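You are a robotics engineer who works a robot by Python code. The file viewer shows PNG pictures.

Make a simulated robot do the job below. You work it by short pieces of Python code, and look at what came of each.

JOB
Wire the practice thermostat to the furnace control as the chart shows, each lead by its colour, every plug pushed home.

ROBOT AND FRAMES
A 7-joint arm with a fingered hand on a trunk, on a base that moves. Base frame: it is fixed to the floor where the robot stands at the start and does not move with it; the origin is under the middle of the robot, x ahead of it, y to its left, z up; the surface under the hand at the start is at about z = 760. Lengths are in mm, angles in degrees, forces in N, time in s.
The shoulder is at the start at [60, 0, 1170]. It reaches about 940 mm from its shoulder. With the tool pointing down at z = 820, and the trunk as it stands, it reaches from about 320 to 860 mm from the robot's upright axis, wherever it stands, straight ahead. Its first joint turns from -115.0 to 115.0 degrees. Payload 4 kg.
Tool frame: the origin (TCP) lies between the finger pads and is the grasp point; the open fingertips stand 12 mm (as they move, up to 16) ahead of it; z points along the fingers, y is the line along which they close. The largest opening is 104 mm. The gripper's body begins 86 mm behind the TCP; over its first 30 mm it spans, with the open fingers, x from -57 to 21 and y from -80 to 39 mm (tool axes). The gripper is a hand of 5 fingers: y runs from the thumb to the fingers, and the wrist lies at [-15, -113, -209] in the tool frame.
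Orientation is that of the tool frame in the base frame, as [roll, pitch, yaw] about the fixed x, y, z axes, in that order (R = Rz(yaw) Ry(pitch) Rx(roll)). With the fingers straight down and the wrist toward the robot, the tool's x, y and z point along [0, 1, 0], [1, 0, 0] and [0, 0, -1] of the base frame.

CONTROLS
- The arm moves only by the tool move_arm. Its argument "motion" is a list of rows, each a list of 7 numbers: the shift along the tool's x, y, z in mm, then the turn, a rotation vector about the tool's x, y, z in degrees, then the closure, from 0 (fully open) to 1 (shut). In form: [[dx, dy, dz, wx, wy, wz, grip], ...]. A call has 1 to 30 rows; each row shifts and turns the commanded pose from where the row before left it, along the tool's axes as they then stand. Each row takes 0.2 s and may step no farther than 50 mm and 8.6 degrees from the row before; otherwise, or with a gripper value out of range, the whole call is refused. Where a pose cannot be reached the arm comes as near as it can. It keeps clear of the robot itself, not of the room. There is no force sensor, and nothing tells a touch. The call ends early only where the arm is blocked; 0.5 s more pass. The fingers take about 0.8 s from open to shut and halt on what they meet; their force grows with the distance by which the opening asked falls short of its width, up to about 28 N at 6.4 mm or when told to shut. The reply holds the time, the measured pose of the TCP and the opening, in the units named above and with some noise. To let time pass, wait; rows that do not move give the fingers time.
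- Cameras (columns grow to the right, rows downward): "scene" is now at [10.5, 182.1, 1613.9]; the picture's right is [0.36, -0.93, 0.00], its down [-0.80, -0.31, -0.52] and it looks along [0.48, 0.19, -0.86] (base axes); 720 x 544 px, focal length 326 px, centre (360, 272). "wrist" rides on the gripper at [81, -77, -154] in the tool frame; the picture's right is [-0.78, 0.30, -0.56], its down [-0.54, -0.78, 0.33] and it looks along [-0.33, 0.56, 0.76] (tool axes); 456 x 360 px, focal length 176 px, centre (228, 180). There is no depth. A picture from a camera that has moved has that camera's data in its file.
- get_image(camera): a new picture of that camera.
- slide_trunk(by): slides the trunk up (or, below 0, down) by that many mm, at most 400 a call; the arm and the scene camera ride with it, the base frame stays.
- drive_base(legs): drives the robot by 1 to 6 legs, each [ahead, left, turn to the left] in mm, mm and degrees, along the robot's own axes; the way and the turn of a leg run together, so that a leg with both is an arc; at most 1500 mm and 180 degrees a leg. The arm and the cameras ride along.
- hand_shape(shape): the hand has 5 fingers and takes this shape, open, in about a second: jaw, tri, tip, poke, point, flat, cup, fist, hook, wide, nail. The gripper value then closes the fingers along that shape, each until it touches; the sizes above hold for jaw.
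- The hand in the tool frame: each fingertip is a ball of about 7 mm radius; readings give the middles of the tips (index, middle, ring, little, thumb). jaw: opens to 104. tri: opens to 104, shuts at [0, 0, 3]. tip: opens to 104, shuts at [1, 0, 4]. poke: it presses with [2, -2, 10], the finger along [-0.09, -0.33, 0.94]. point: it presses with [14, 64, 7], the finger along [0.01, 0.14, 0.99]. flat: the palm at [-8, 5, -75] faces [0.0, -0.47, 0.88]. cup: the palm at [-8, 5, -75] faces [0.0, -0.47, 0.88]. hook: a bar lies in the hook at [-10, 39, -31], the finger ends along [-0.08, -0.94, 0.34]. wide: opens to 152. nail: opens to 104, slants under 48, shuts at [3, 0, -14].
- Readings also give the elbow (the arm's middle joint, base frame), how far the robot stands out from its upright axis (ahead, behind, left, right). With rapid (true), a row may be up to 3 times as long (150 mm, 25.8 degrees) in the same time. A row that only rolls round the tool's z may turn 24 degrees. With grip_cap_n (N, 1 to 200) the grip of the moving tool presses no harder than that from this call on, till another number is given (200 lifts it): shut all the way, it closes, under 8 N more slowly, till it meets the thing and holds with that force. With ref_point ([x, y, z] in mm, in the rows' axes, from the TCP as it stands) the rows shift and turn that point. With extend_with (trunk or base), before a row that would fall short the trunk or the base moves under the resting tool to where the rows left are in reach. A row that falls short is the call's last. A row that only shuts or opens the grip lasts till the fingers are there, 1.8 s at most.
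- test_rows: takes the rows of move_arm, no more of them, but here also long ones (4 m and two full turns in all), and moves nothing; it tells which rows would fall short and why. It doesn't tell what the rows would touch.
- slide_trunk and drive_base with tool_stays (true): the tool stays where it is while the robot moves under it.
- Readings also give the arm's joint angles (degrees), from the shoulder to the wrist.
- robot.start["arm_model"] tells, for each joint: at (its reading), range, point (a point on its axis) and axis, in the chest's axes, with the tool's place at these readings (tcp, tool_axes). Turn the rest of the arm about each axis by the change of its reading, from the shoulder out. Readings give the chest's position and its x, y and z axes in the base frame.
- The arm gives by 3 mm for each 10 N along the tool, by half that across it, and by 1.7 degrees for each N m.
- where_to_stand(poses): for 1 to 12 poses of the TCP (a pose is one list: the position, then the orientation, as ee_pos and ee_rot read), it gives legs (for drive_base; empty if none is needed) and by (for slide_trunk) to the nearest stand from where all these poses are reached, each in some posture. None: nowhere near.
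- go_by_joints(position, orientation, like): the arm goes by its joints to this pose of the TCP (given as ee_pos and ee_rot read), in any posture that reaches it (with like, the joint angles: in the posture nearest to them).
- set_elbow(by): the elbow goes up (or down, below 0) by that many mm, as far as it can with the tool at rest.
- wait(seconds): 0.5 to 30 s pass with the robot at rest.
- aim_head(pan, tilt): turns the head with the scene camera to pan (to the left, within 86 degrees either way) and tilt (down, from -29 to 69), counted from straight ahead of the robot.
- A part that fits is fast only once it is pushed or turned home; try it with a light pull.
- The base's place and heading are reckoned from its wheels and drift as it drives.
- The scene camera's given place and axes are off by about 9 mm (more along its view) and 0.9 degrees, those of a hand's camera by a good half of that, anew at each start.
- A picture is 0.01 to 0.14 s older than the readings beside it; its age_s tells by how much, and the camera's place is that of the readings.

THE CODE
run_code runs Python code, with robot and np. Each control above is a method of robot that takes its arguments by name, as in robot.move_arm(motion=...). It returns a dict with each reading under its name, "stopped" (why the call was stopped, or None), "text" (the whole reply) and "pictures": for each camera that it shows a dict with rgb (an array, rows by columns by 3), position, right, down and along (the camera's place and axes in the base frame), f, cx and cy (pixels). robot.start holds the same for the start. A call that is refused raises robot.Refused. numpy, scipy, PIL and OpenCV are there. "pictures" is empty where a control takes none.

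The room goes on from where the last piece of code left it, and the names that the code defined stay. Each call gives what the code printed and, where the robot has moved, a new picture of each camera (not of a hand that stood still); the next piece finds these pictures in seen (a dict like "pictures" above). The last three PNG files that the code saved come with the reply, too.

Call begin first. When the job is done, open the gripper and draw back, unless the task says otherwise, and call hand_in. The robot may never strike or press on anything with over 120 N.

Request:
begin()

```text
The code runs in /workdir/runs/start0.
time_s: 0.0
ee_pos: [406.5, 293.6, 1164.7]
ee_rot: [-179.9, 0.0, 90.1]
width: 103.7
shape: jaw
fingertips: [[6.0, 57.5, 2.5], [-10.9, 59.3, 3.8], [-28.0, 58.8, 0.8], [-43.4, 57.1, -18.5], [-0.3, -58.5, 2.6]]
joint angles: [-23.1, 7.7, 29.1, 107.3, -43.6, 49.4, 75.6]
elbow: [102.7, 18.0, 1515.4]
trunk travel left (down, up): [-750.0, 240.0]
robot x, y, heading: [-1.8, 0.9, 0.2]
stands out: [483.0, 276.0, 331.0, 276.0]
chest position: [1.0, 1.4, 1169.5]
chest axes: [[1.0, 0.0, -0.0007], [0.0, 1.0, -0.0013], [0.0007, 0.0013, 1.0]]
head pan, tilt: [21.3, 58.9]
at 0 s; pictures: scene, wrist
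```

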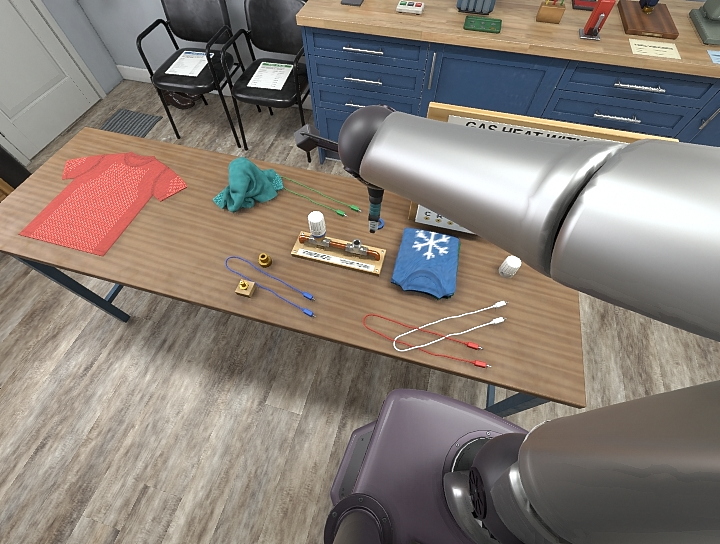

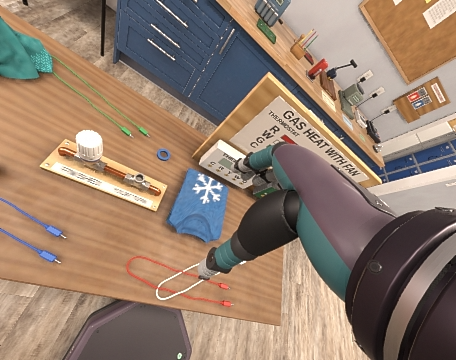

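```python
import json
for k,v in robot.start.items():
    if k!='pictures': print(k, v)
for k,v in robot.start['pictures'].items():
    print(k,{a:(b if a!='rgb' else b.shape) for a,b in v.items()})
from PIL import Image
im=Image.fromarray(robot.start['pictures']['scene']['rgb']); im.resize((1440,1088),Image.LANCZOS).save('a.png')
im=Image.fromarray(robot.start['pictures']['wrist']['rgb']); im.resize((1368,1080),Image.LANCZOS).save('b.png')
```

```text
stopped None
text time_s: 0.0
ee_pos: [406.5, 293.6, 1164.7]
ee_rot: [-179.9, 0.0, 90.1]
width: 103.7
shape: jaw
fingertips: [[6.0, 57.5, 2.5], [-10.9, 59.3, 3.8], [-28.0, 58.8, 0.8], [-43.4, 57.1, -18.5], [-0.3, -58.5, 2.6]]
joint angles: [-23.1, 7.7, 29.1, 107.3, -43.6, 49.4, 75.6]
elbow: [102.7, 18.0, 1515.4]
trunk travel left (down, up): [-750.0, 240.0]
robot x, y, heading: [-1.8, 0.9, 0.2]
stands out: [483.0, 276.0, 331.0, 276.0]
chest position: [1.0, 1.4, 1169.5]
chest axes: [[1.0, 0.0, -0.0007], [0.0, 1.0, -0.0013], [0.0007, 0.0013, 1.0]]
head pan, tilt: [21.3, 58.9]
time_s 0.0
ee_pos [406.5, 293.6, 1164.7]
ee_rot [-179.9, 0.0, 90.1]
width 103.7
shape jaw
fingertips [[6.0, 57.5, 2.5], [-10.9, 59.3, 3.8], [-28.0, 58.8, 0.8], [-43.4, 57.1, -18.5], [-0.3, -58.5, 2.6]]
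joint angles [-23.1, 7.7, 29.1, 107.3, -43.6, 49.4, 75.6]
elbow [102.7, 18.0, 1515.4]
trunk travel left (down, up) [-750.0, 240.0]
robot x, y, heading [-1.8, 0.9, 0.2]
stands out [483.0, 276.0, 331.0, 276.0]
chest position [1.0, 1.4, 1169.5]
chest axes [[1.0, 0.0, -0.0007], [0.0, 1.0, -0.0013], [0.0007, 0.0013, 1.0]]
head pan, tilt [21.3, 58.9]
arm_model {'at': [-23.11, 7.68, 29.14, 107.26, -43.64, 49.42, 75.62], 'range': [[-112.0, 112.0], [-18.0, 155.0], [-147.0, 147.0], [2.0, 152.0], [-164.0, 164.0], [-115.0, 115.0], [-172.0, 172.0]], 'point': [[59.2, -1.4, -99.8], [59.2, -1.5, 0.2], [72.0, 3.8, 104.2], [101.9, 16.4, 347.1], [162.6, 98.9, 301.8], [291.5, 274.4, 205.6], [333.6, 274.5, 149.7]], 'axis': [[0.0007, 0.0013, -1.0], [-0.3925, 0.9197, 0.0009], [0.1222, 0.0512, 0.9912], [-0.7868, 0.6138, 0.0653], [0.5415, 0.7372, -0.4042], [-0.7738, 0.2492, -0.5823], [0.6018, 0.0025, -0.7986]], 'slides': [False, False, False, False, False, False, False], 'tcp': [404.9, 290.0, -3.6], 'tool_axes': [[-0.0008, 1.0, 0.0025], [1.0, 0.0008, 0.0], [0.0, 0.0025, -1.0]]}
scene {'position': array([  10.5,  182.1, 1613.9]), 'right': array([ 0.364 , -0.9314,  0.001 ]), 'down': array([-0.7981, -0.3125, -0.5152]), 'along': array([ 0.4801,  0.1868, -0.8571]), 'f': 326.1, 'cx': 360.0, 'cy': 272.0, 'age_s': 0.101, 'rgb': (544, 720, 3)}
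wrist {'position': array([ 329. ,  374.2, 1319.5]), 'right': array([ 0.2974, -0.7767,  0.5552]), 'down': array([-0.7777, -0.5344, -0.3312]), 'along': array([ 0.554 , -0.3332, -0.7629]), 'f': 176.3, 'cx': 228.0, 'cy': 180.0, 'age_s': 0.111, 'rgb': (360, 456, 3)}
at 0 s; pictures: a.png, b.png
```

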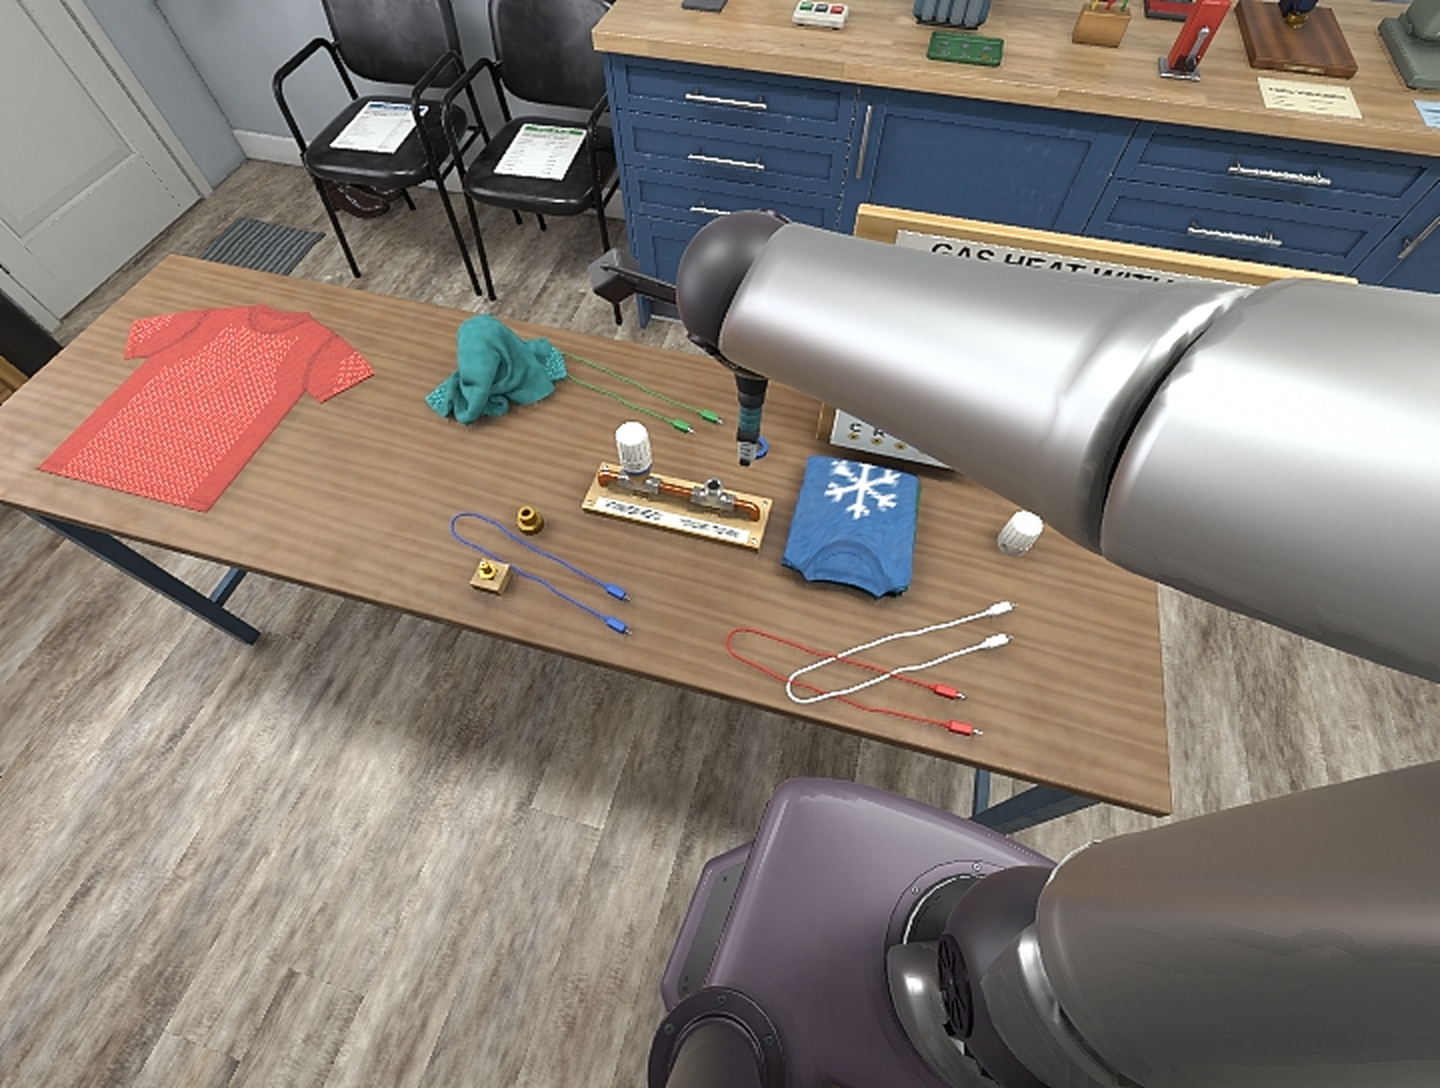

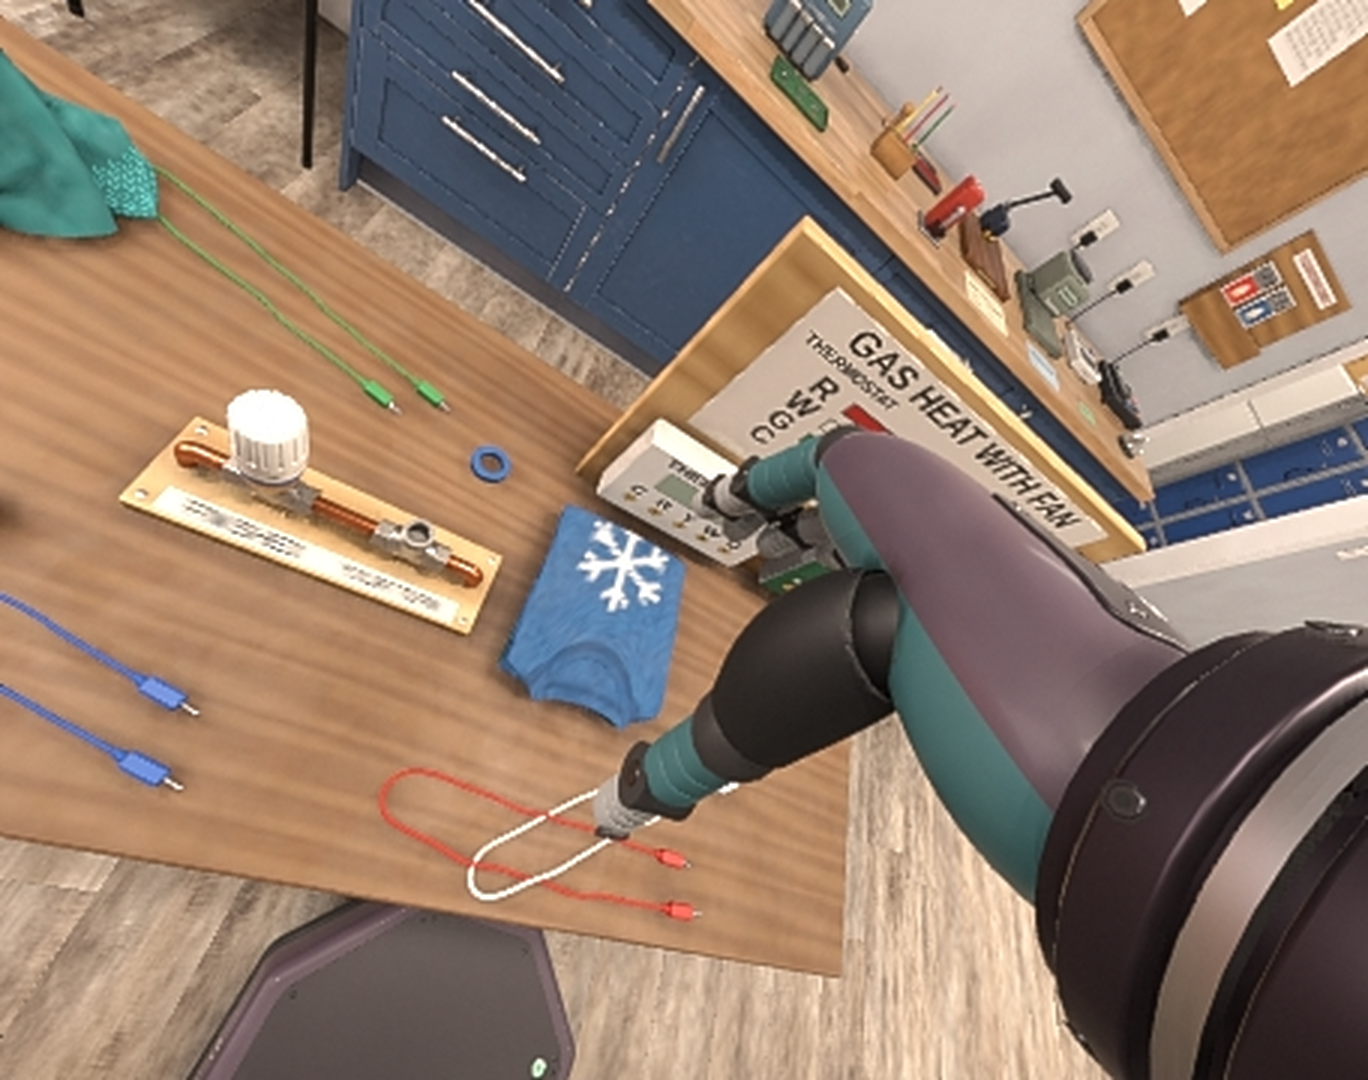

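```python
import numpy as np, cv2, time
from scipy.spatial.transform import Rotation as Rot
from PIL import Image, ImageDraw
np.set_printoptions(precision=2, suppress=True, linewidth=160)
S={'last':robot.start,'grip':0.0}
def Rm(rpy): return Rot.from_euler('xyz',rpy,degrees=True).as_matrix()
def rpy(R): return Rot.from_matrix(R).as_euler('xyz',degrees=True)
def pose(r=None):
    r=r or S['last']; return np.array(r['ee_pos'],float),Rm(r['ee_rot'])
def ray(c,u,v):
    d=np.array(c['along'])+np.array(c['right'])*(u-c['cx'])/c['f']+np.array(c['down'])*(v-c['cy'])/c['f']
    return np.array(c['position'],float),d/np.linalg.norm(d)
def onz(c,u,v,z=760):
    o,d=ray(c,u,v); return o+d*(z-o[2])/d[2]
def proj(c,p):
    q=np.array(p,float)-c['position']; z=q@c['along']
    return np.array([c['cx']+c['f']*(q@c['right'])/z, c['cy']+c['f']*(q@c['down'])/z])
def tri(rs):
    A=np.zeros((3,3));b=np.zeros(3)
    for o,d in rs:
        M=np.eye(3)-np.outer(d,d);A+=M;b+=M@o
    p=np.linalg.solve(A,b)
    return p,[float(np.linalg.norm(np.cross(p-o,d))) for o,d in rs]
def crop(c,box,name,k=4,grid=True):
    im=Image.fromarray(c['rgb'] if isinstance(c,dict) else c)
    x0,y0,x1,y1=[int(round(b)) for b in box]
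    im=im.crop((x0,y0,x1,y1)).resize(((x1-x0)*k,(y1-y0)*k),Image.BICUBIC)
    if grid:
        d=ImageDraw.Draw(im); st=10 if (x1-x0)<=160 else 20
        for x in range((x0//st+1)*st,x1,st):
            d.line([((x-x0)*k,0),((x-x0)*k,8)],fill=(255,255,0)); d.text(((x-x0)*k+2,8),str(x),fill=(255,255,0))
        for y in range((y0//st+1)*st,y1,st):
            d.line([(0,(y-y0)*k),(8,(y-y0)*k)],fill=(255,255,0)); d.text((10,(y-y0)*k-5),str(y),fill=(255,255,0))
    im.save(name); return im
def brief(r):
    print('t',r['time_s'],'pos',r['ee_pos'],'rot',r['ee_rot'],'w',r['width'],'stop',r['stopped'],'\n  J',r['joint angles'],'elbow',r['elbow'])
c=robot.start['pictures']['scene']
for n,(u,v) in dict(redA=(474,346),redB=(482,364),whiteA=(500,304),whiteB=(498,320),blueA=(308,296),blueB=(308,312),greenA=(355,208),greenB=(340,213),boardL=(408,220),corner=(585,406),edgeL=(0,250),farL=(86,128),cap=(510,270),shirtFL=(391,283),shirtFR=(455,297),shirtBL=(404,229),shirtBR=(459,238)).items():
    print(n,onz(c,u,v,765))
```

```text
redA [382.12  -0.75 765.  ]
redB [341.83 -29.53 765.  ]
whiteA [532.68 -45.96 765.  ]
whiteB [480.84 -48.53 765.  ]
blueA [355.04 478.28 765.  ]
blueB [309.46 456.   765.  ]
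greenA [719.21 476.76 765.  ]
greenB [679.63 515.97 765.  ]
boardL [734.66 291.15 765.  ]
corner [ 331.03 -282.24  765.  ]
edgeL [ 146.69 1456.42  765.  ]
farL [ 719.69 1673.23  765.  ]
cap [659.43 -56.32 765.  ]
shirtFL [484.07 267.26 765.  ]
shirtFR [507.69  79.34 765.  ]
shirtBL [693.09 292.2  765.  ]
shirtBR [722.76 115.1  765.  ]
at 0 s; pictures: none, as the robot has not moved
```

```python
S['cmd']=pose(robot.start)
def rows_to(p0,R0,p1,R1,grip,step=40,ang=7.0,g0=None):
    dp=np.array(p1,float)-p0; rv=Rot.from_matrix(R0.T@R1).as_rotvec(degrees=True)
    n=max(1,int(np.ceil(np.linalg.norm(dp)/step-1e-6)),int(np.ceil(np.linalg.norm(rv)/ang-1e-6)))
    rows=[];R=R0.copy()
    for i in range(n):
        rows.append([float(a) for a in list(R.T@dp/n)+list(rv/n)]+[float(grip)])
        R=R@Rot.from_rotvec(rv/n,degrees=True).as_matrix()
    return rows
def after(r):
    S['last']=r
    return r
def sync(): S['cmd']=pose()
def run_rows(rows,**kw):
    r=None
    for i in range(0,len(rows),30):
        ch=rows[i:i+30]
        r=robot.move_arm(motion=ch,**kw); S['last']=r
        p,R=S['cmd']
        for w in ch:
            p=p+R@np.array(w[:3]); R=R@Rot.from_rotvec(w[3:6],degrees=True).as_matrix()
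        S['cmd']=(p,R); S['grip']=ch[-1][6]
        if r['stopped']:
            print('STOPPED',r['stopped']); sync(); break
    return r
def path_rows(wps,grip=None,step=40,ang=7.0):
    p,R=S['cmd']; rows=[]; g=S['grip'] if grip is None else grip
    for w in wps:
        p1=p if w[0] is None else np.array(w[0],float); R1=R if w[1] is None else w[1]
        rows+=rows_to(p,R,p1,R1,g,step,ang); p,R=p1,R1
    return rows
def goto(p=None,R=None,grip=None,step=40,ang=7.0,**kw):
    return run_rows(path_rows([(p,R)],grip,step,ang),**kw)
def gopath(wps,grip=None,step=40,ang=7.0,**kw):
    return run_rows(path_rows(wps,grip,step,ang),**kw)
def test(wps):
    p,R=S['cmd']; rows=[]
    for w in wps:
        p1=p if w[0] is None else np.array(w[0],float); R1=R if w[1] is None else w[1]
        rows+=rows_to(p,R,p1,R1,S['grip'],step=1000,ang=90); p,R=p1,R1
    return robot.test_rows(motion=rows)
def Rz(a): return Rot.from_euler('z',a,degrees=True).as_matrix()
def Ry(a): return Rot.from_euler('y',a,degrees=True).as_matrix()
def Rx(a): return Rot.from_euler('x',a,degrees=True).as_matrix()
RD=np.array([[0,1,0],[1,0,0],[0,0,-1]],float).T
print(test([([480,0,1165],Rz(-30)@RD),([380,-380,1100],Rz(-60)@RD)])['text'])
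```

```text
every row is in reach
fingertips at the last pose, as now bent (base frame): [[413.0, -429.0, 1097.0], [399.0, -438.0, 1096.0], [384.0, -447.0, 1100.0], [370.0, -452.0, 1119.0], [349.0, -330.0, 1098.0]]
at 0 s; pictures: scene, wrist
```

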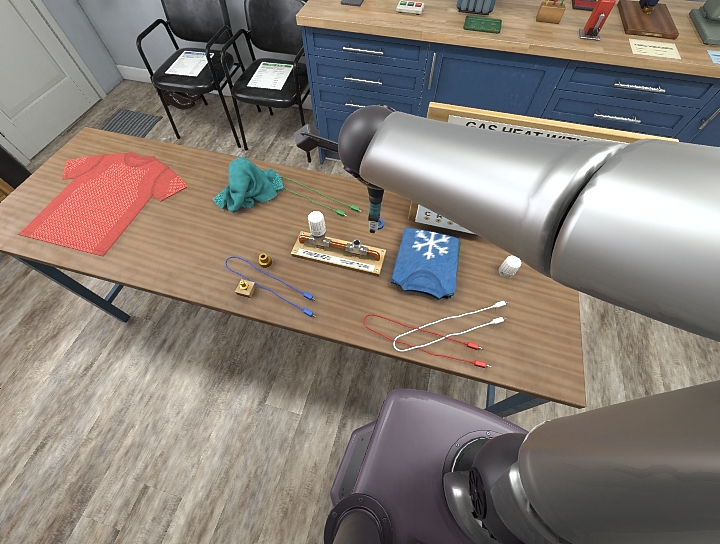

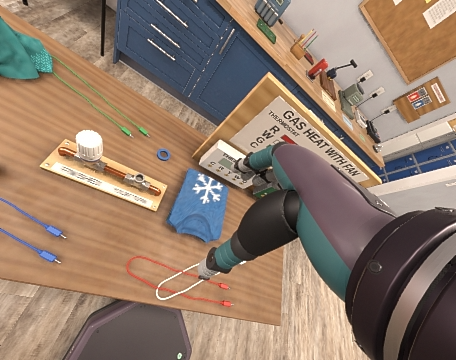

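```python
r=gopath([([450,0,1165],Rz(-30)@RD),([380,-380,1100],Rz(-60)@RD)]); brief(r)
r=after(robot.aim_head(pan=-5,tilt=45)); brief(r)
c=robot.get_image(camera='scene')['pictures']['scene']; C0=c
crop(c,(200,120,560,400),'a.png',4)
```

```text
t 4.2 pos [382.4, -381.5, 1101.2] rot [179.9, -0.1, 30.1] w 103.7 stop None 
  J [34.1, 16.2, -17.6, 108.6, -4.0, 19.5, 13.8] elbow [144.6, -54.0, 1507.6]
t 5.6 pos [380.1, -380.8, 1101.9] rot [179.9, 0.0, 30.0] w 103.7 stop None 
  J [33.8, 16.1, -17.8, 108.8, -4.3, 19.2, 14.2] elbow [140.0, -53.5, 1506.7]
at 6 s; pictures: scene, wrist, a.png
```

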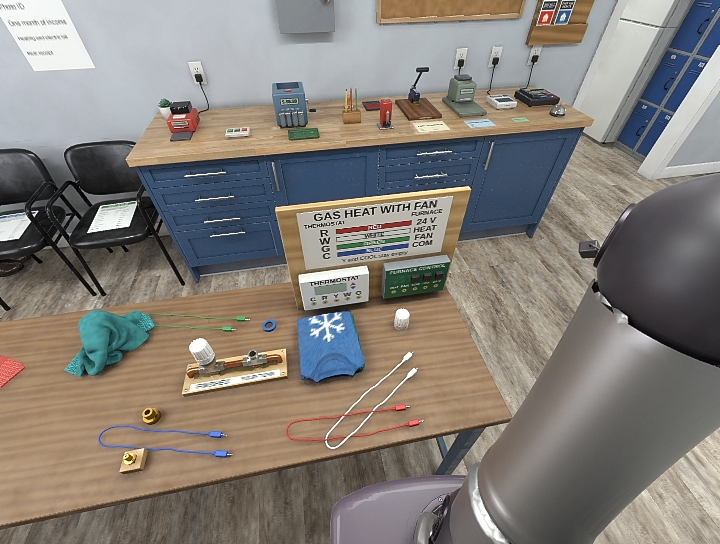

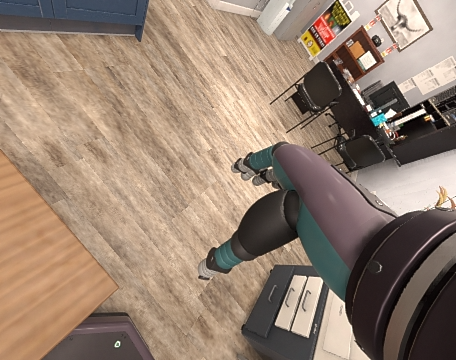

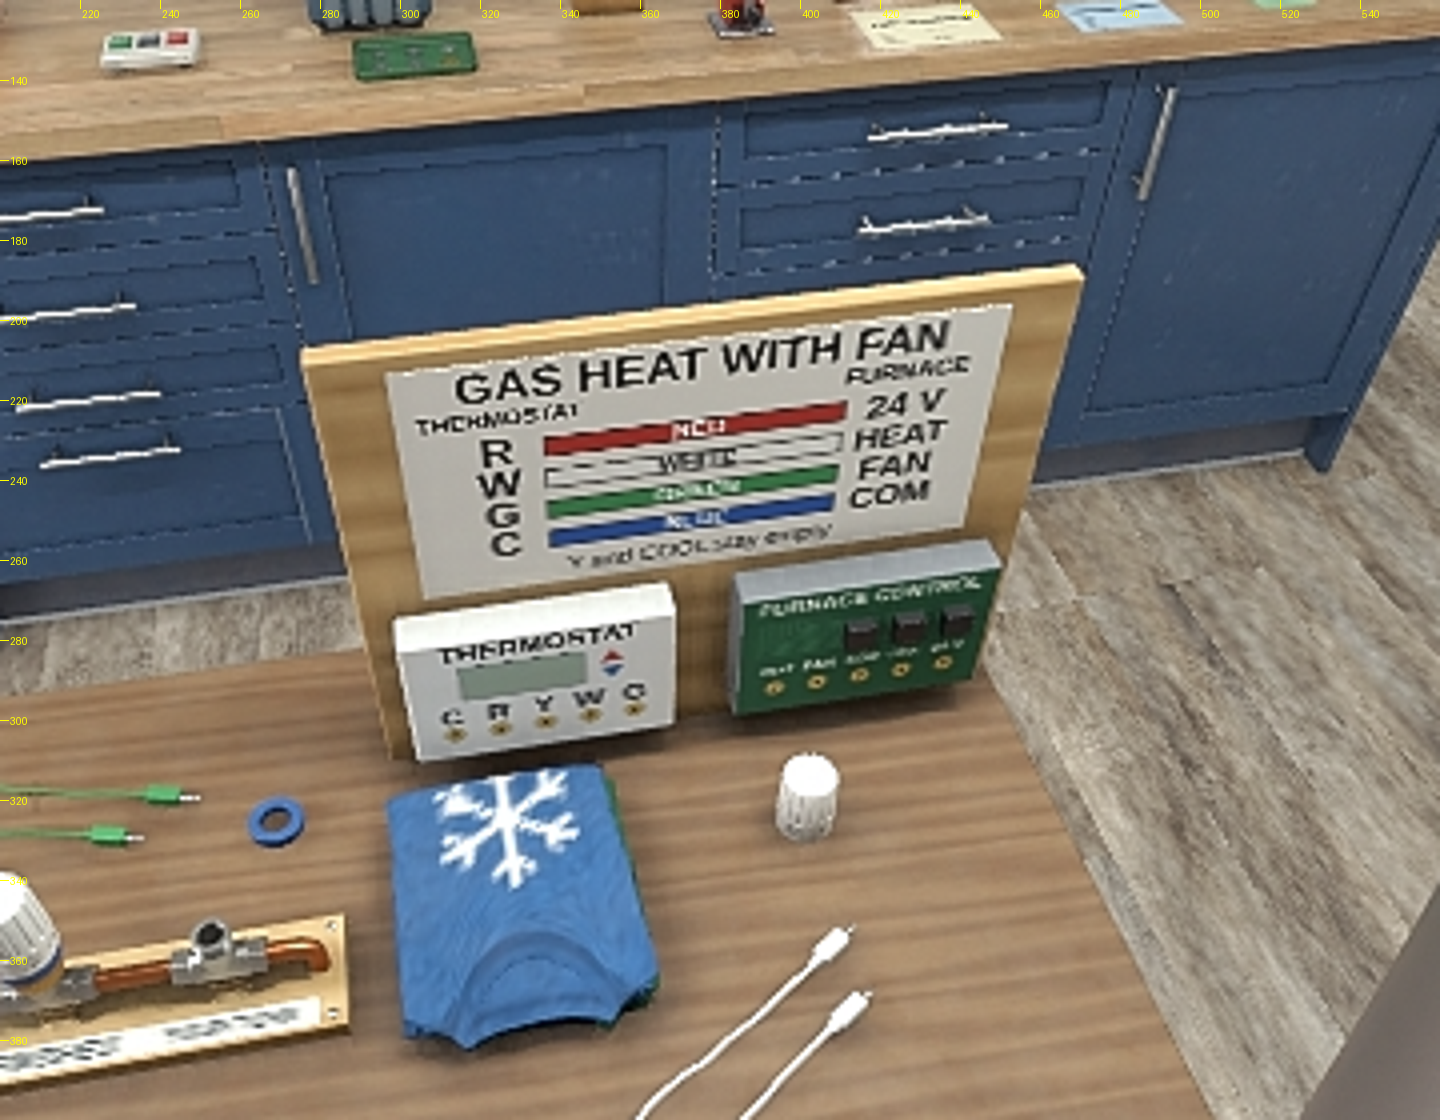

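```python
r=after(robot.slide_trunk(by=-300,tool_stays=True)); brief(r)
r=after(robot.aim_head(pan=-8,tilt=35)); brief(r); sync()
c=robot.get_image(camera='scene')['pictures']['scene']; C1=c
print({a:b for a,b in c.items() if a!='rgb'})
print({a:b for a,b in C0.items() if a!='rgb'})
crop(c,(260,180,500,360),'a.png',6)
```

```text
t 10.5 pos [380.7, -381.4, 1102.3] rot [180.0, 0.0, 30.1] w 103.7 stop None 
  J [33.6, 7.7, -18.7, 67.2, -2.9, 68.8, 8.8] elbow [97.8, -27.2, 1218.7]
t 11.7 pos [380.6, -381.6, 1101.8] rot [180.0, 0.0, 30.0] w 103.7 stop None 
  J [33.5, 7.7, -18.7, 67.3, -2.9, 68.7, 8.8] elbow [97.8, -27.2, 1218.7]
{'position': array([  38.5,  138.9, 1351.5]), 'right': array([-0.14, -0.99, -0.  ]), 'down': array([-0.57,  0.08, -0.82]), 'along': array([ 0.81, -0.11, -0.57]), 'f': 326.1, 'cx': 360.0, 'cy': 272.0, 'age_s': 0.116}
{'position': array([  31.4,  144.5, 1634.4]), 'right': array([-0.09, -1.  , -0.  ]), 'down': array([-0.7 ,  0.06, -0.71]), 'along': array([ 0.7 , -0.06, -0.71]), 'f': 326.1, 'cx': 360.0, 'cy': 272.0, 'age_s': 0.12}
at 12 s; pictures: scene, wrist, a.png
```

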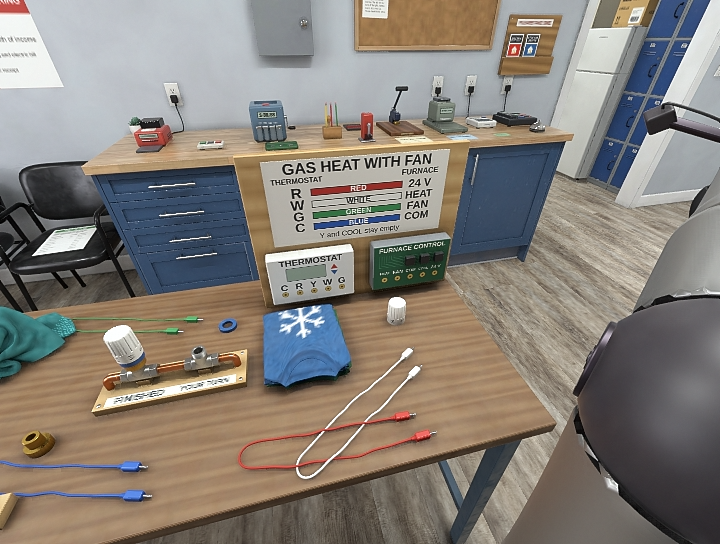

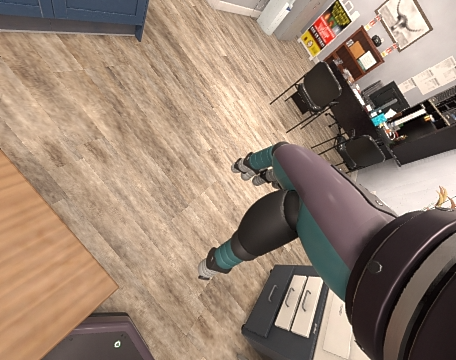

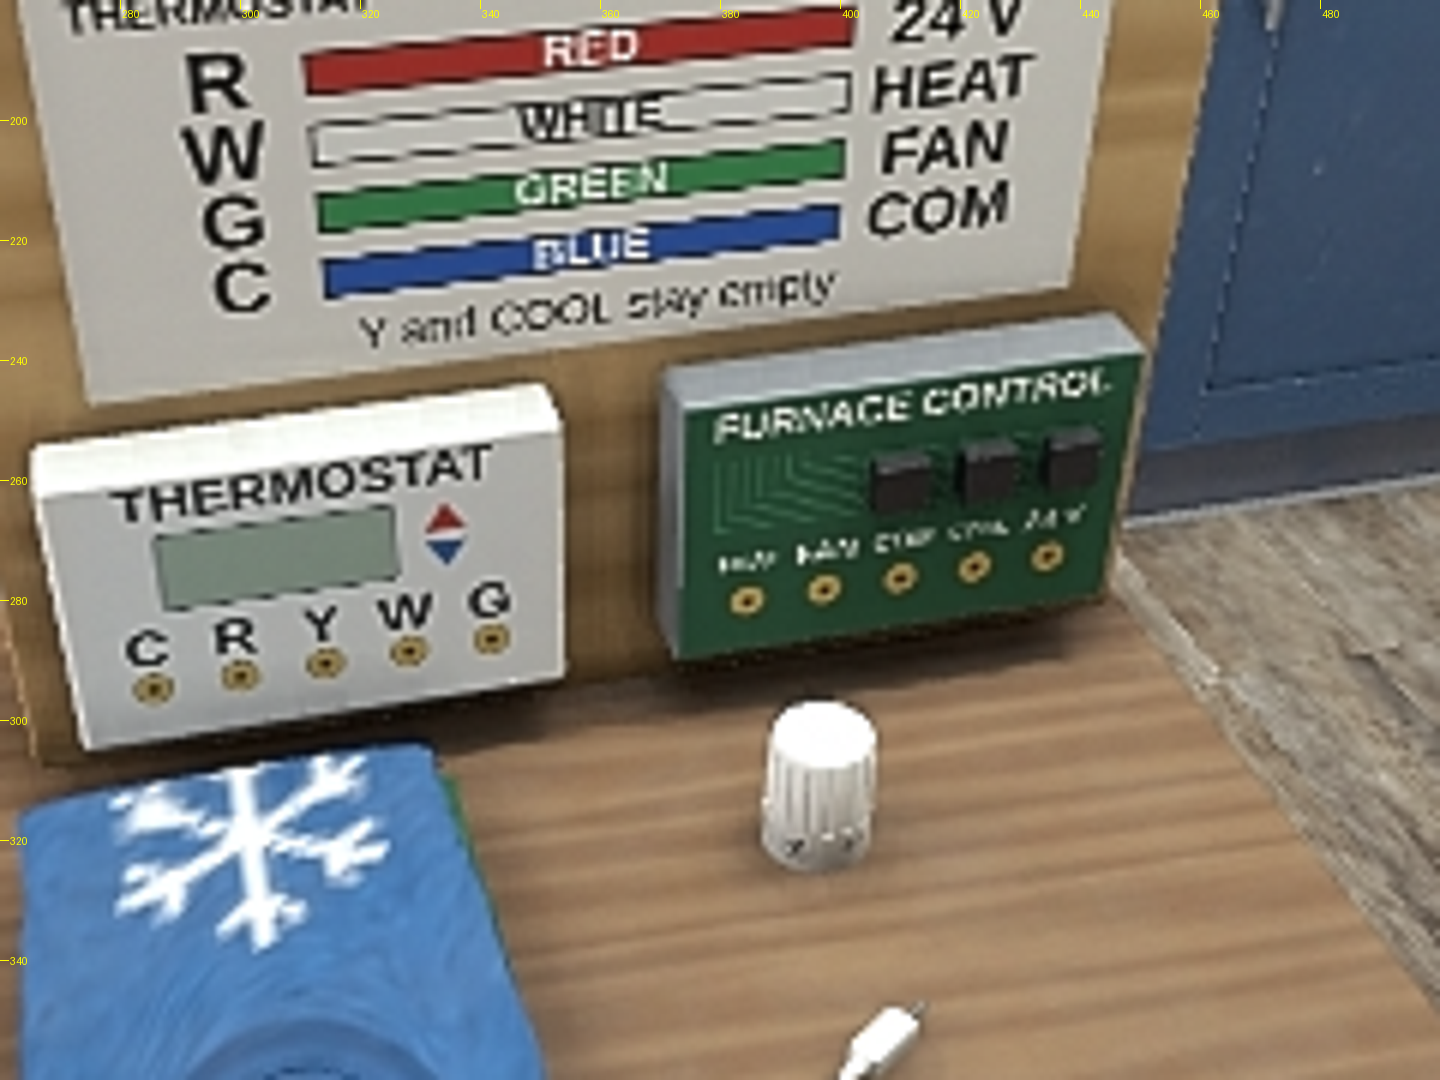

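```python
def p0(x,y): return (200+x/4,120+y/4)
def p1(x,y): return (260+x/6,180+y/6)
pts={'C':((455,735),(153,688)),'R':((501,728),(240,676)),'Y':((546,721),(325,663)),'W':((590,714),(409,651)),'G':((634,708),(491,638)),
'HEAT':((774,687),(747,600)),'FAN':((817,681),(824,589)),'COM':((859,675),(900,578)),'COOL':((901,668),(973,567)),'24V':((943,662),(1046,555)),
'thTL':((399,651),(41,497)),'thTR':((675,613),(561,430)),'thBL':((417,760),(86,748)),'thBR':((676,722),(566,677)),'thTLb':((395,619),(32,448)),'thTRb':((667,583),(543,384)),
'fTL':((744,603),(686,409)),'fTR':((1000,566),(1144,353)),'fBL':((737,714),(679,659)),'fBR':((974,679),(1104,596)),
'captop':((810,778),(823,735)),'shirtBL':((388,801),(20,812)),'shirtBR':((603,766),(433,746)),'whiteAtip':((853,926),(923,1004))}
P={}
for n,(a,b) in pts.items():
    p,e=tri([ray(C0,*p0(*a)),ray(C1,*p1(*b))]); P[n]=p; print(n,p,np.round(e,1))
for n,a,b in [('brdTL',(276,208),(233,157)),('brdTR',(470,187),(469,141)),('corner',(511,420),(556,425))]:
    print(n,tri([ray(C0,*a),ray(C1,*b)]))
crop(C1,(220,330,460,500),'a.png',6)
crop(C1,(0,290,240,530),'b.png',5)
```

```text
C [702.73 234.55 830.58] [1.9 1.9]
R [708.86 198.38 828.14] [2. 2.]
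Y [713.83 162.22 827.27] [2. 2.]
W [720.34 126.06 824.75] [1.6 1.6]
G [721.92  89.95 826.77] [1.5 1.5]
HEAT [736.54 -27.75 824.6 ] [1.4 1.4]
FAN [740.38 -64.48 824.22] [1.4 1.4]
COM [ 743.92 -100.93  824.22] [1.2 1.2]
COOL [ 750.94 -138.35  821.72] [1.4 1.4]
24V [ 753.23 -174.47  823.37] [1.7 1.7]
thTL [705.62 265.8  928.07] [1.5 1.5]
thTR [728.65  57.25 926.9 ] [1.2 1.2]
thBL [706.42 267.97 798.03] [1.3 1.3]
thBR [733.34  54.64 791.9 ] [2.5 2.5]
thTLb [732.56 269.88 934.69] [2.4 2.4]
thTRb [754.04  61.29 934.68] [1.6 1.6]
fTL [730.02   4.28 931.76] [1.3 1.3]
fTR [ 759.35 -206.37  925.74] [0.4 0.4]
fBL [734.76   2.52 795.38] [2. 2.]
fBR [ 759.38 -209.33  791.51] [1.1 1.1]
captop [643.25 -41.18 821.42] [1.4 1.4]
shirtBL [661.54 289.22 804.89] [2.3 2.3]
shirtBR [688.29 118.71 796.65] [2.1 2.1]
whiteAtip [546.26 -62.44 761.51] [1.2 1.2]
brdTL (array([ 750.73,  298.85, 1161.53]), [2.8802230869104033, 2.8802230869103433])
brdTR (array([ 806.45, -229.85, 1162.34]), [0.06290899231113767, 0.0629089923110977])
corner (array([ 325.3 , -278.66,  755.82]), [0.055459795453379736, 0.0554597954533821])
at 12 s; pictures: a.png, b.png
```

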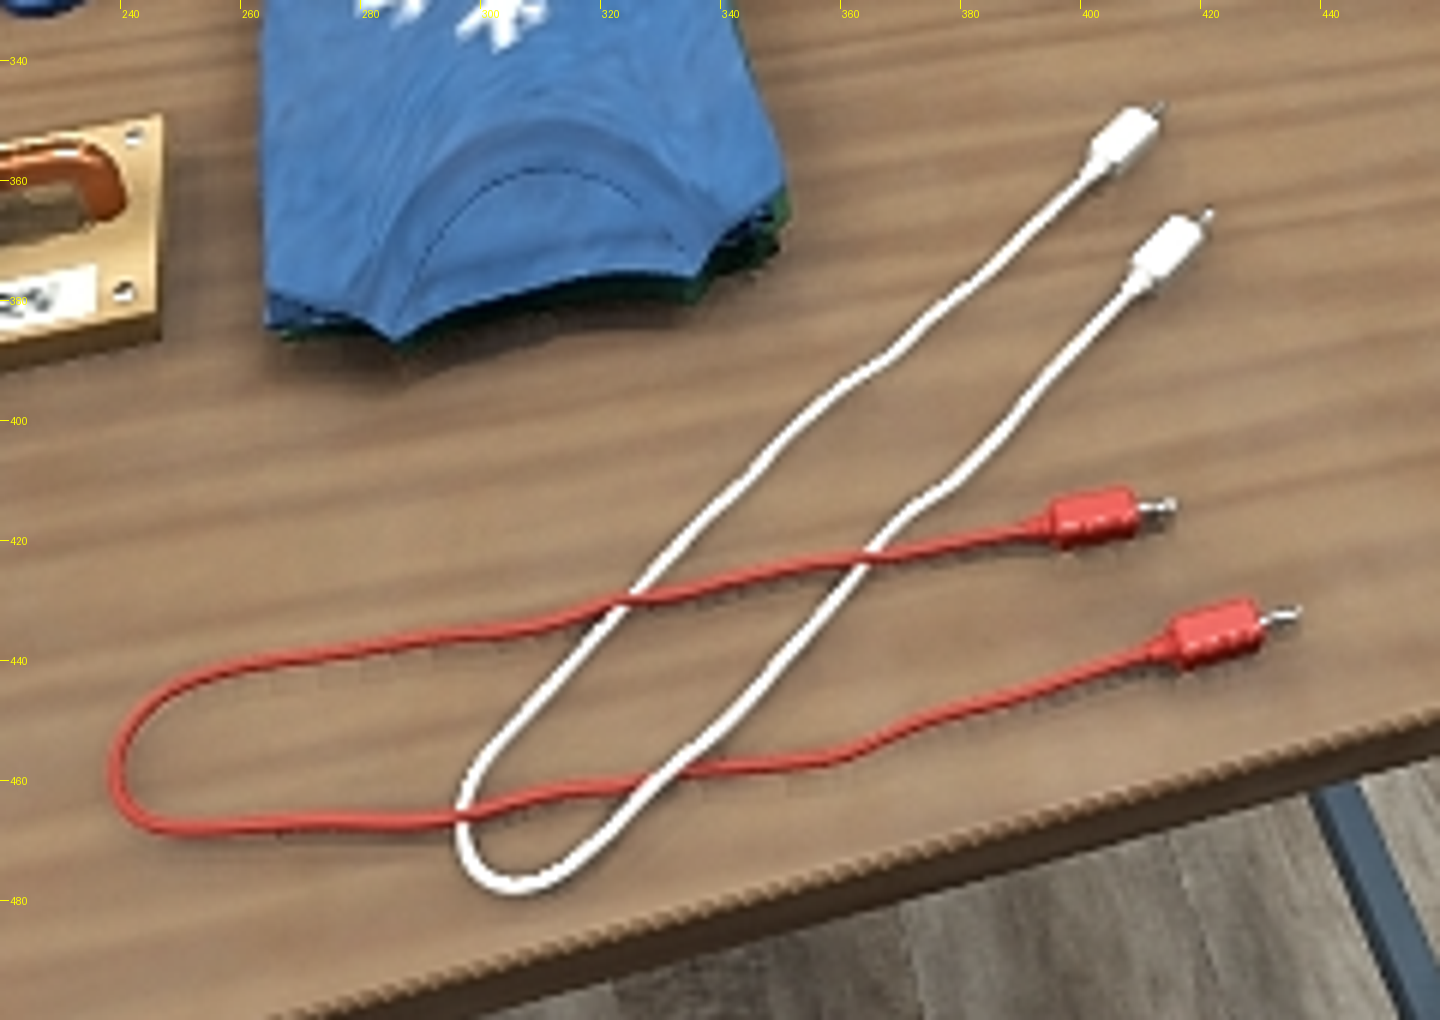

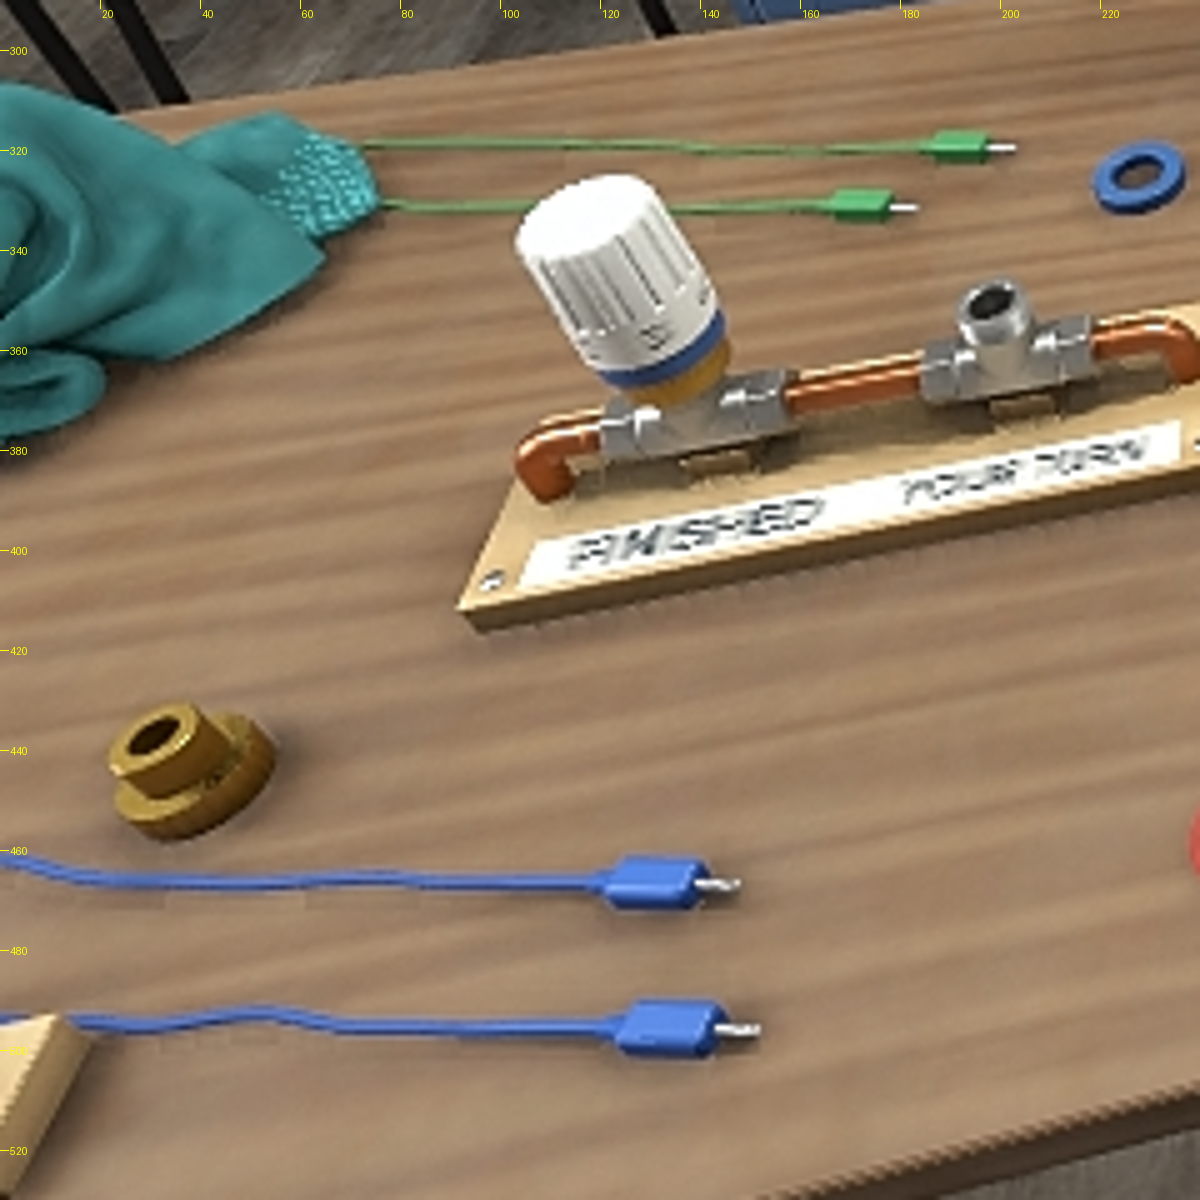

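```python
for sh in ['tip','nail','tri']:
    r=after(robot.hand_shape(shape=sh)); print(sh,r['width'],r['fingertips'])
    for g in [0.5,0.7,0.85,1.0]:
        r=run_rows([[0,0,0,0,0,0,g]]); print('  ',g,r['width'],r['fingertips'])
    r=run_rows([[0,0,0,0,0,0,0]])
print(r['text'])
```

```text
tip 97.8 [[-0.4, 57.8, 2.6], [-8.8, -2.9, -43.5], [-24.6, -7.9, -52.6], [-35.7, -7.9, -54.9], [-0.3, -58.5, 2.6]]
   0.5 52.2 [[0.2, 32.8, 4.4], [-9.0, -3.8, -47.3], [-24.4, -6.4, -56.2], [-35.7, -8.4, -61.3], [-0.2, -34.3, 3.3]]
   0.7 29.9 [[-0.2, 22.2, 4.3], [-9.0, -3.8, -47.3], [-25.2, -7.1, -54.5], [-36.9, -8.1, -61.8], [0.1, -21.7, 1.0]]
   0.85 14.7 [[1.1, 14.5, 4.5], [-9.0, -3.8, -47.3], [-25.2, -7.1, -54.5], [-35.6, -8.3, -62.5], [0.0, -14.1, 2.7]]
   1.0 0.2 [[2.1, 3.4, 4.3], [-8.7, -3.8, -49.8], [-24.6, -6.5, -57.8], [-36.1, -7.4, -63.9], [-1.8, -5.6, 2.6]]
nail 96.7 [[0.1, 56.1, 3.5], [-8.8, -3.6, -47.6], [-25.5, -7.4, -56.0], [-37.5, -8.4, -61.9], [-0.3, -59.4, 2.2]]
   0.5 29.1 [[1.4, 19.7, -11.5], [-10.0, -4.7, -50.6], [-23.6, -7.5, -59.3], [-35.9, -7.8, -65.7], [1.0, -20.7, -12.9]]
   0.7 30.8 [[2.5, 23.4, -14.7], [-8.9, -4.3, -47.9], [-25.5, -6.9, -54.1], [-36.3, -8.0, -62.4], [1.9, -23.1, -14.8]]
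   0.85 13.9 [[2.7, 12.1, -14.0], [-9.5, -4.2, -48.3], [-25.3, -7.4, -55.8], [-36.3, -8.0, -62.4], [2.9, -14.1, -16.0]]
   1.0 0.4 [[3.9, 1.6, -14.2], [-8.5, -3.6, -53.2], [-25.5, -6.9, -61.0], [-35.9, -7.6, -66.7], [2.3, -6.8, -15.4]]
tri 94.3 [[8.4, 57.3, 3.3], [-9.3, 51.8, 3.4], [-25.4, -6.6, -56.5], [-36.2, -8.1, -61.7], [0.7, -60.8, 1.0]]
   0.5 51.5 [[9.2, 33.5, 4.5], [-9.3, 32.8, 3.8], [-25.0, -6.5, -54.3], [-36.7, -8.0, -62.9], [-0.5, -34.3, 3.1]]
   0.7 32.0 [[7.3, 23.2, 3.9], [-9.1, 23.6, 3.1], [-25.0, -6.5, -54.3], [-36.1, -8.0, -62.7], [0.9, -23.4, 3.1]]
   0.85 14.9 [[8.7, 14.4, 3.0], [-9.3, 13.2, 3.0], [-24.6, -6.9, -56.0], [-36.9, -8.0, -63.1], [0.3, -12.0, 2.0]]
   1.0 0.1 [[11.2, 0.5, 3.1], [-8.6, 1.0, 2.8], [-24.7, -7.1, -58.9], [-35.6, -8.3, -64.6], [0.9, 3.5, 0.4]]
time_s: 44.0
ee_pos: [380.1, -381.3, 1101.4]
ee_rot: [179.9, 0.0, 30.0]
width: 102.9
shape: tri
fingertips: [[8.3, 54.9, 4.4], [-8.1, 59.7, 4.7], [-24.4, -6.3, -54.2], [-36.3, -8.0, -62.6], [-0.3, -58.8, 2.0]]
joint angles: [33.6, 7.7, -18.7, 67.2, -2.9, 68.8, 8.8]
elbow: [98.0, -22.3, 1218.9]
joints allow a turn about the tool's z of: [80.0, -90.0]
trunk travel left (down, up): [-450.0, 540.0]
robot x, y, heading: [-1.8, 0.9, 0.2]
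stands out: [425.0, 276.0, 276.0, 456.0]
chest position: [-0.3, -0.4, 871.1]
chest axes: [[1.0, 0.0, -0.0007], [0.0, 1.0, 0.0002], [0.0007, -0.0002, 1.0]]
head pan, tilt: [-8.0, 35.0]
at 44 s; pictures: scene, wrist
```

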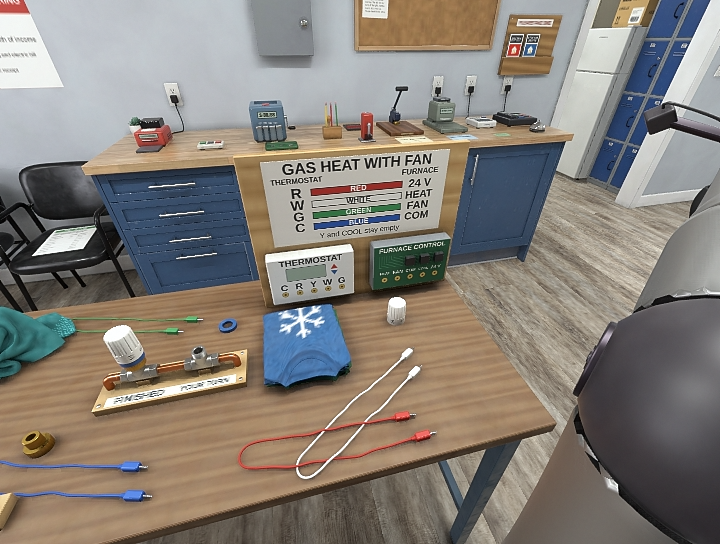

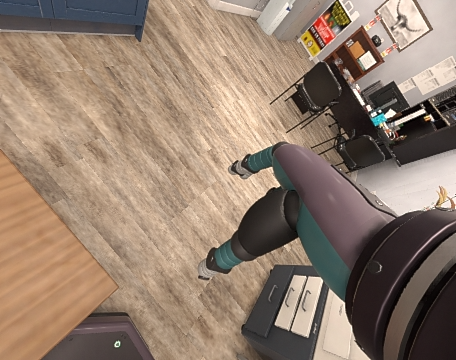

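```python
r=after(robot.hand_shape(shape='tip'))
AB=6.3
def RA(yaw,th,roll=0):
    # plug axis horizontal along heading yaw; tool tilted by th toward the pin
    t=np.radians(th)
    R=np.array([[np.cos(t),0,np.sin(t)],[0,-1,0],[np.sin(t),0,-np.cos(t)]]).T
    return Rz(yaw)@Rx(roll)@R
print(test([([450,-200,1050],RA(0,15)),([480,-20,1020],RA(AB,30))])['text'])
print(robot.where_to_stand(poses=[[690,235,826]+list(rpy(RA(AB,30))),[740,-175,826]+list(rpy(RA(AB,30))),[380,0,767]+list(rpy(RA(-90,30))),[530,-45,767]+list(rpy(RA(-45,30)))])['text'])
```

```text
every row is in reach
fingertips at the last pose, as now bent (base frame): [[487.0, -76.0, 1018.0], [450.0, -18.0, 1053.0], [430.0, -17.0, 1055.0], [417.0, -18.0, 1055.0], [474.0, 40.0, 1018.0]]
legs: [[75.0, 0.0, 0.0]]
by: 0.0
at 45 s; pictures: scene, wrist
```

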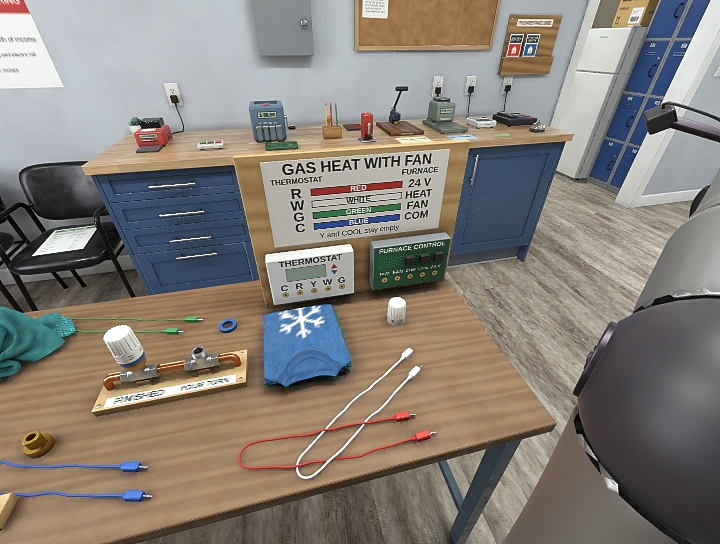

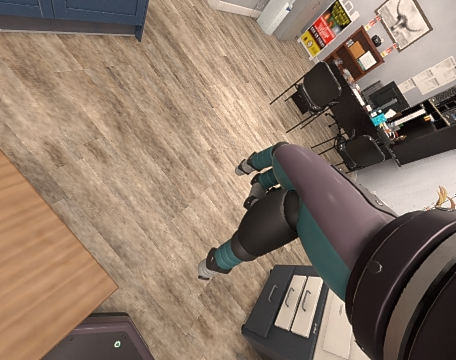

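```python
r=gopath([([450,-200,1050],RA(0,15)),([480,-20,1000],RA(AB,30))],grip=0.75); brief(r); print(r['fingertips'])
c=r['pictures']['scene']; w=r['pictures']['wrist']
crop(c,(240,120,560,420),'a.png',4)
crop(w,(0,0,456,360),'b.png',3)
```

```text
t 50.7 pos [476.9, -19.6, 1000.6] rot [-179.9, -30.0, 6.2] w 24.6 stop None 
  J [2.5, -8.3, 15.9, 105.0, -42.5, 66.0, 119.7] elbow [11.5, 0.1, 1218.4]
[[0.5, 20.4, 3.4], [-9.4, -4.2, -47.1], [-24.4, -6.3, -54.2], [-36.9, -9.5, -61.8], [0.2, -21.1, 3.1]]
Traceback (most recent call last):
  File "code9", line 3, in <module>
    c=r['pictures']['scene']; w=r['pictures']['wrist']
      ~~~~~~~~~~~~~^^^^^^^^^
KeyError: 'scene'
at 51 s; pictures: scene, wrist
```

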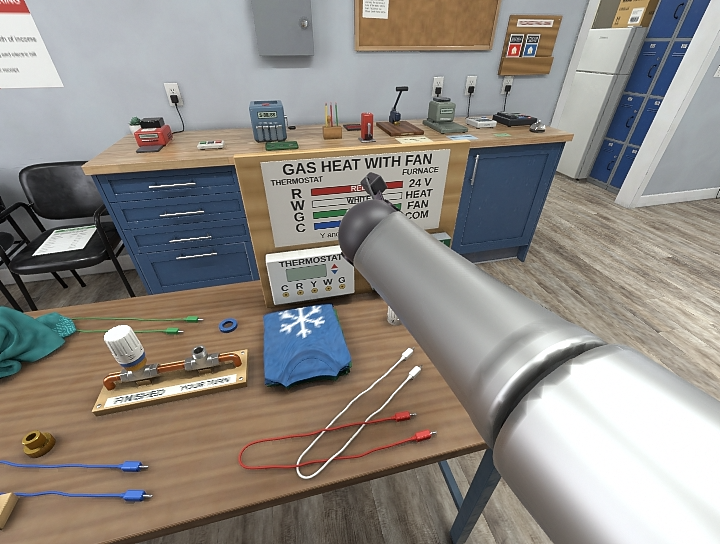

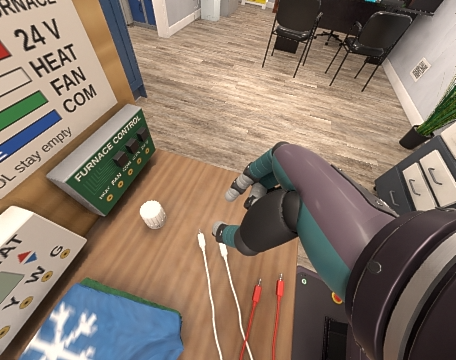

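```python
def img(cam):
    r=robot.get_image(camera=cam); c=r['pictures'][cam]
    if 'ee_pos' in r: c['ee']=(np.array(r['ee_pos'],float),Rm(r['ee_rot'])); c['tips']=r.get('fingertips')
    return c
r=robot.get_image(camera='wrist'); print(r.keys()); print(r['text'])
AM=robot.start['arm_model']
AT=np.array(AM['at']);RG=np.array(AM['range']);PT=np.array(AM['point']);AX=np.array(AM['axis']);AX=AX/np.linalg.norm(AX,axis=1)[:,None]
TCP0=np.array(AM['tcp']);TA0=np.array(AM['tool_axes']).T
def fk(q,pts=False):
    R=np.eye(3);t=np.zeros(3);ps=[]
    for i in range(7):
        ps.append(R@PT[i]+t)
        Ri=Rot.from_rotvec(AX[i]*np.radians(q[i]-AT[i])).as_matrix()
        t=R@(PT[i]-Ri@PT[i])+t; R=R@Ri
    if pts: return R@TCP0+t,R@TA0,np.array(ps)
    return R@TCP0+t,R@TA0
L=S['last']; p,R=fk(L['joint angles']); print(p+np.array(L['chest position']),rpy(R),L['ee_pos'],L['ee_rot'])
print(test([([450,150,1020],RA(45,30)),([400,330,1050],RA(90,50))])['text'])
```

```text
dict_keys(['stopped', 'text', 'taken', 'pictures'])
taken
[ 475.91  -20.43 1000.8 ] [-179.82  -29.95    6.12] [476.9, -19.6, 1000.6] [-179.9, -30.0, 6.2]
every row is in reach
fingertips at the last pose, as now bent (base frame): [[420.0, 334.0, 1047.0], [396.0, 289.0, 1073.0], [393.0, 273.0, 1066.0], [391.0, 260.0, 1061.0], [379.0, 333.0, 1048.0]]
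at 51 s; pictures: scene, wrist
```

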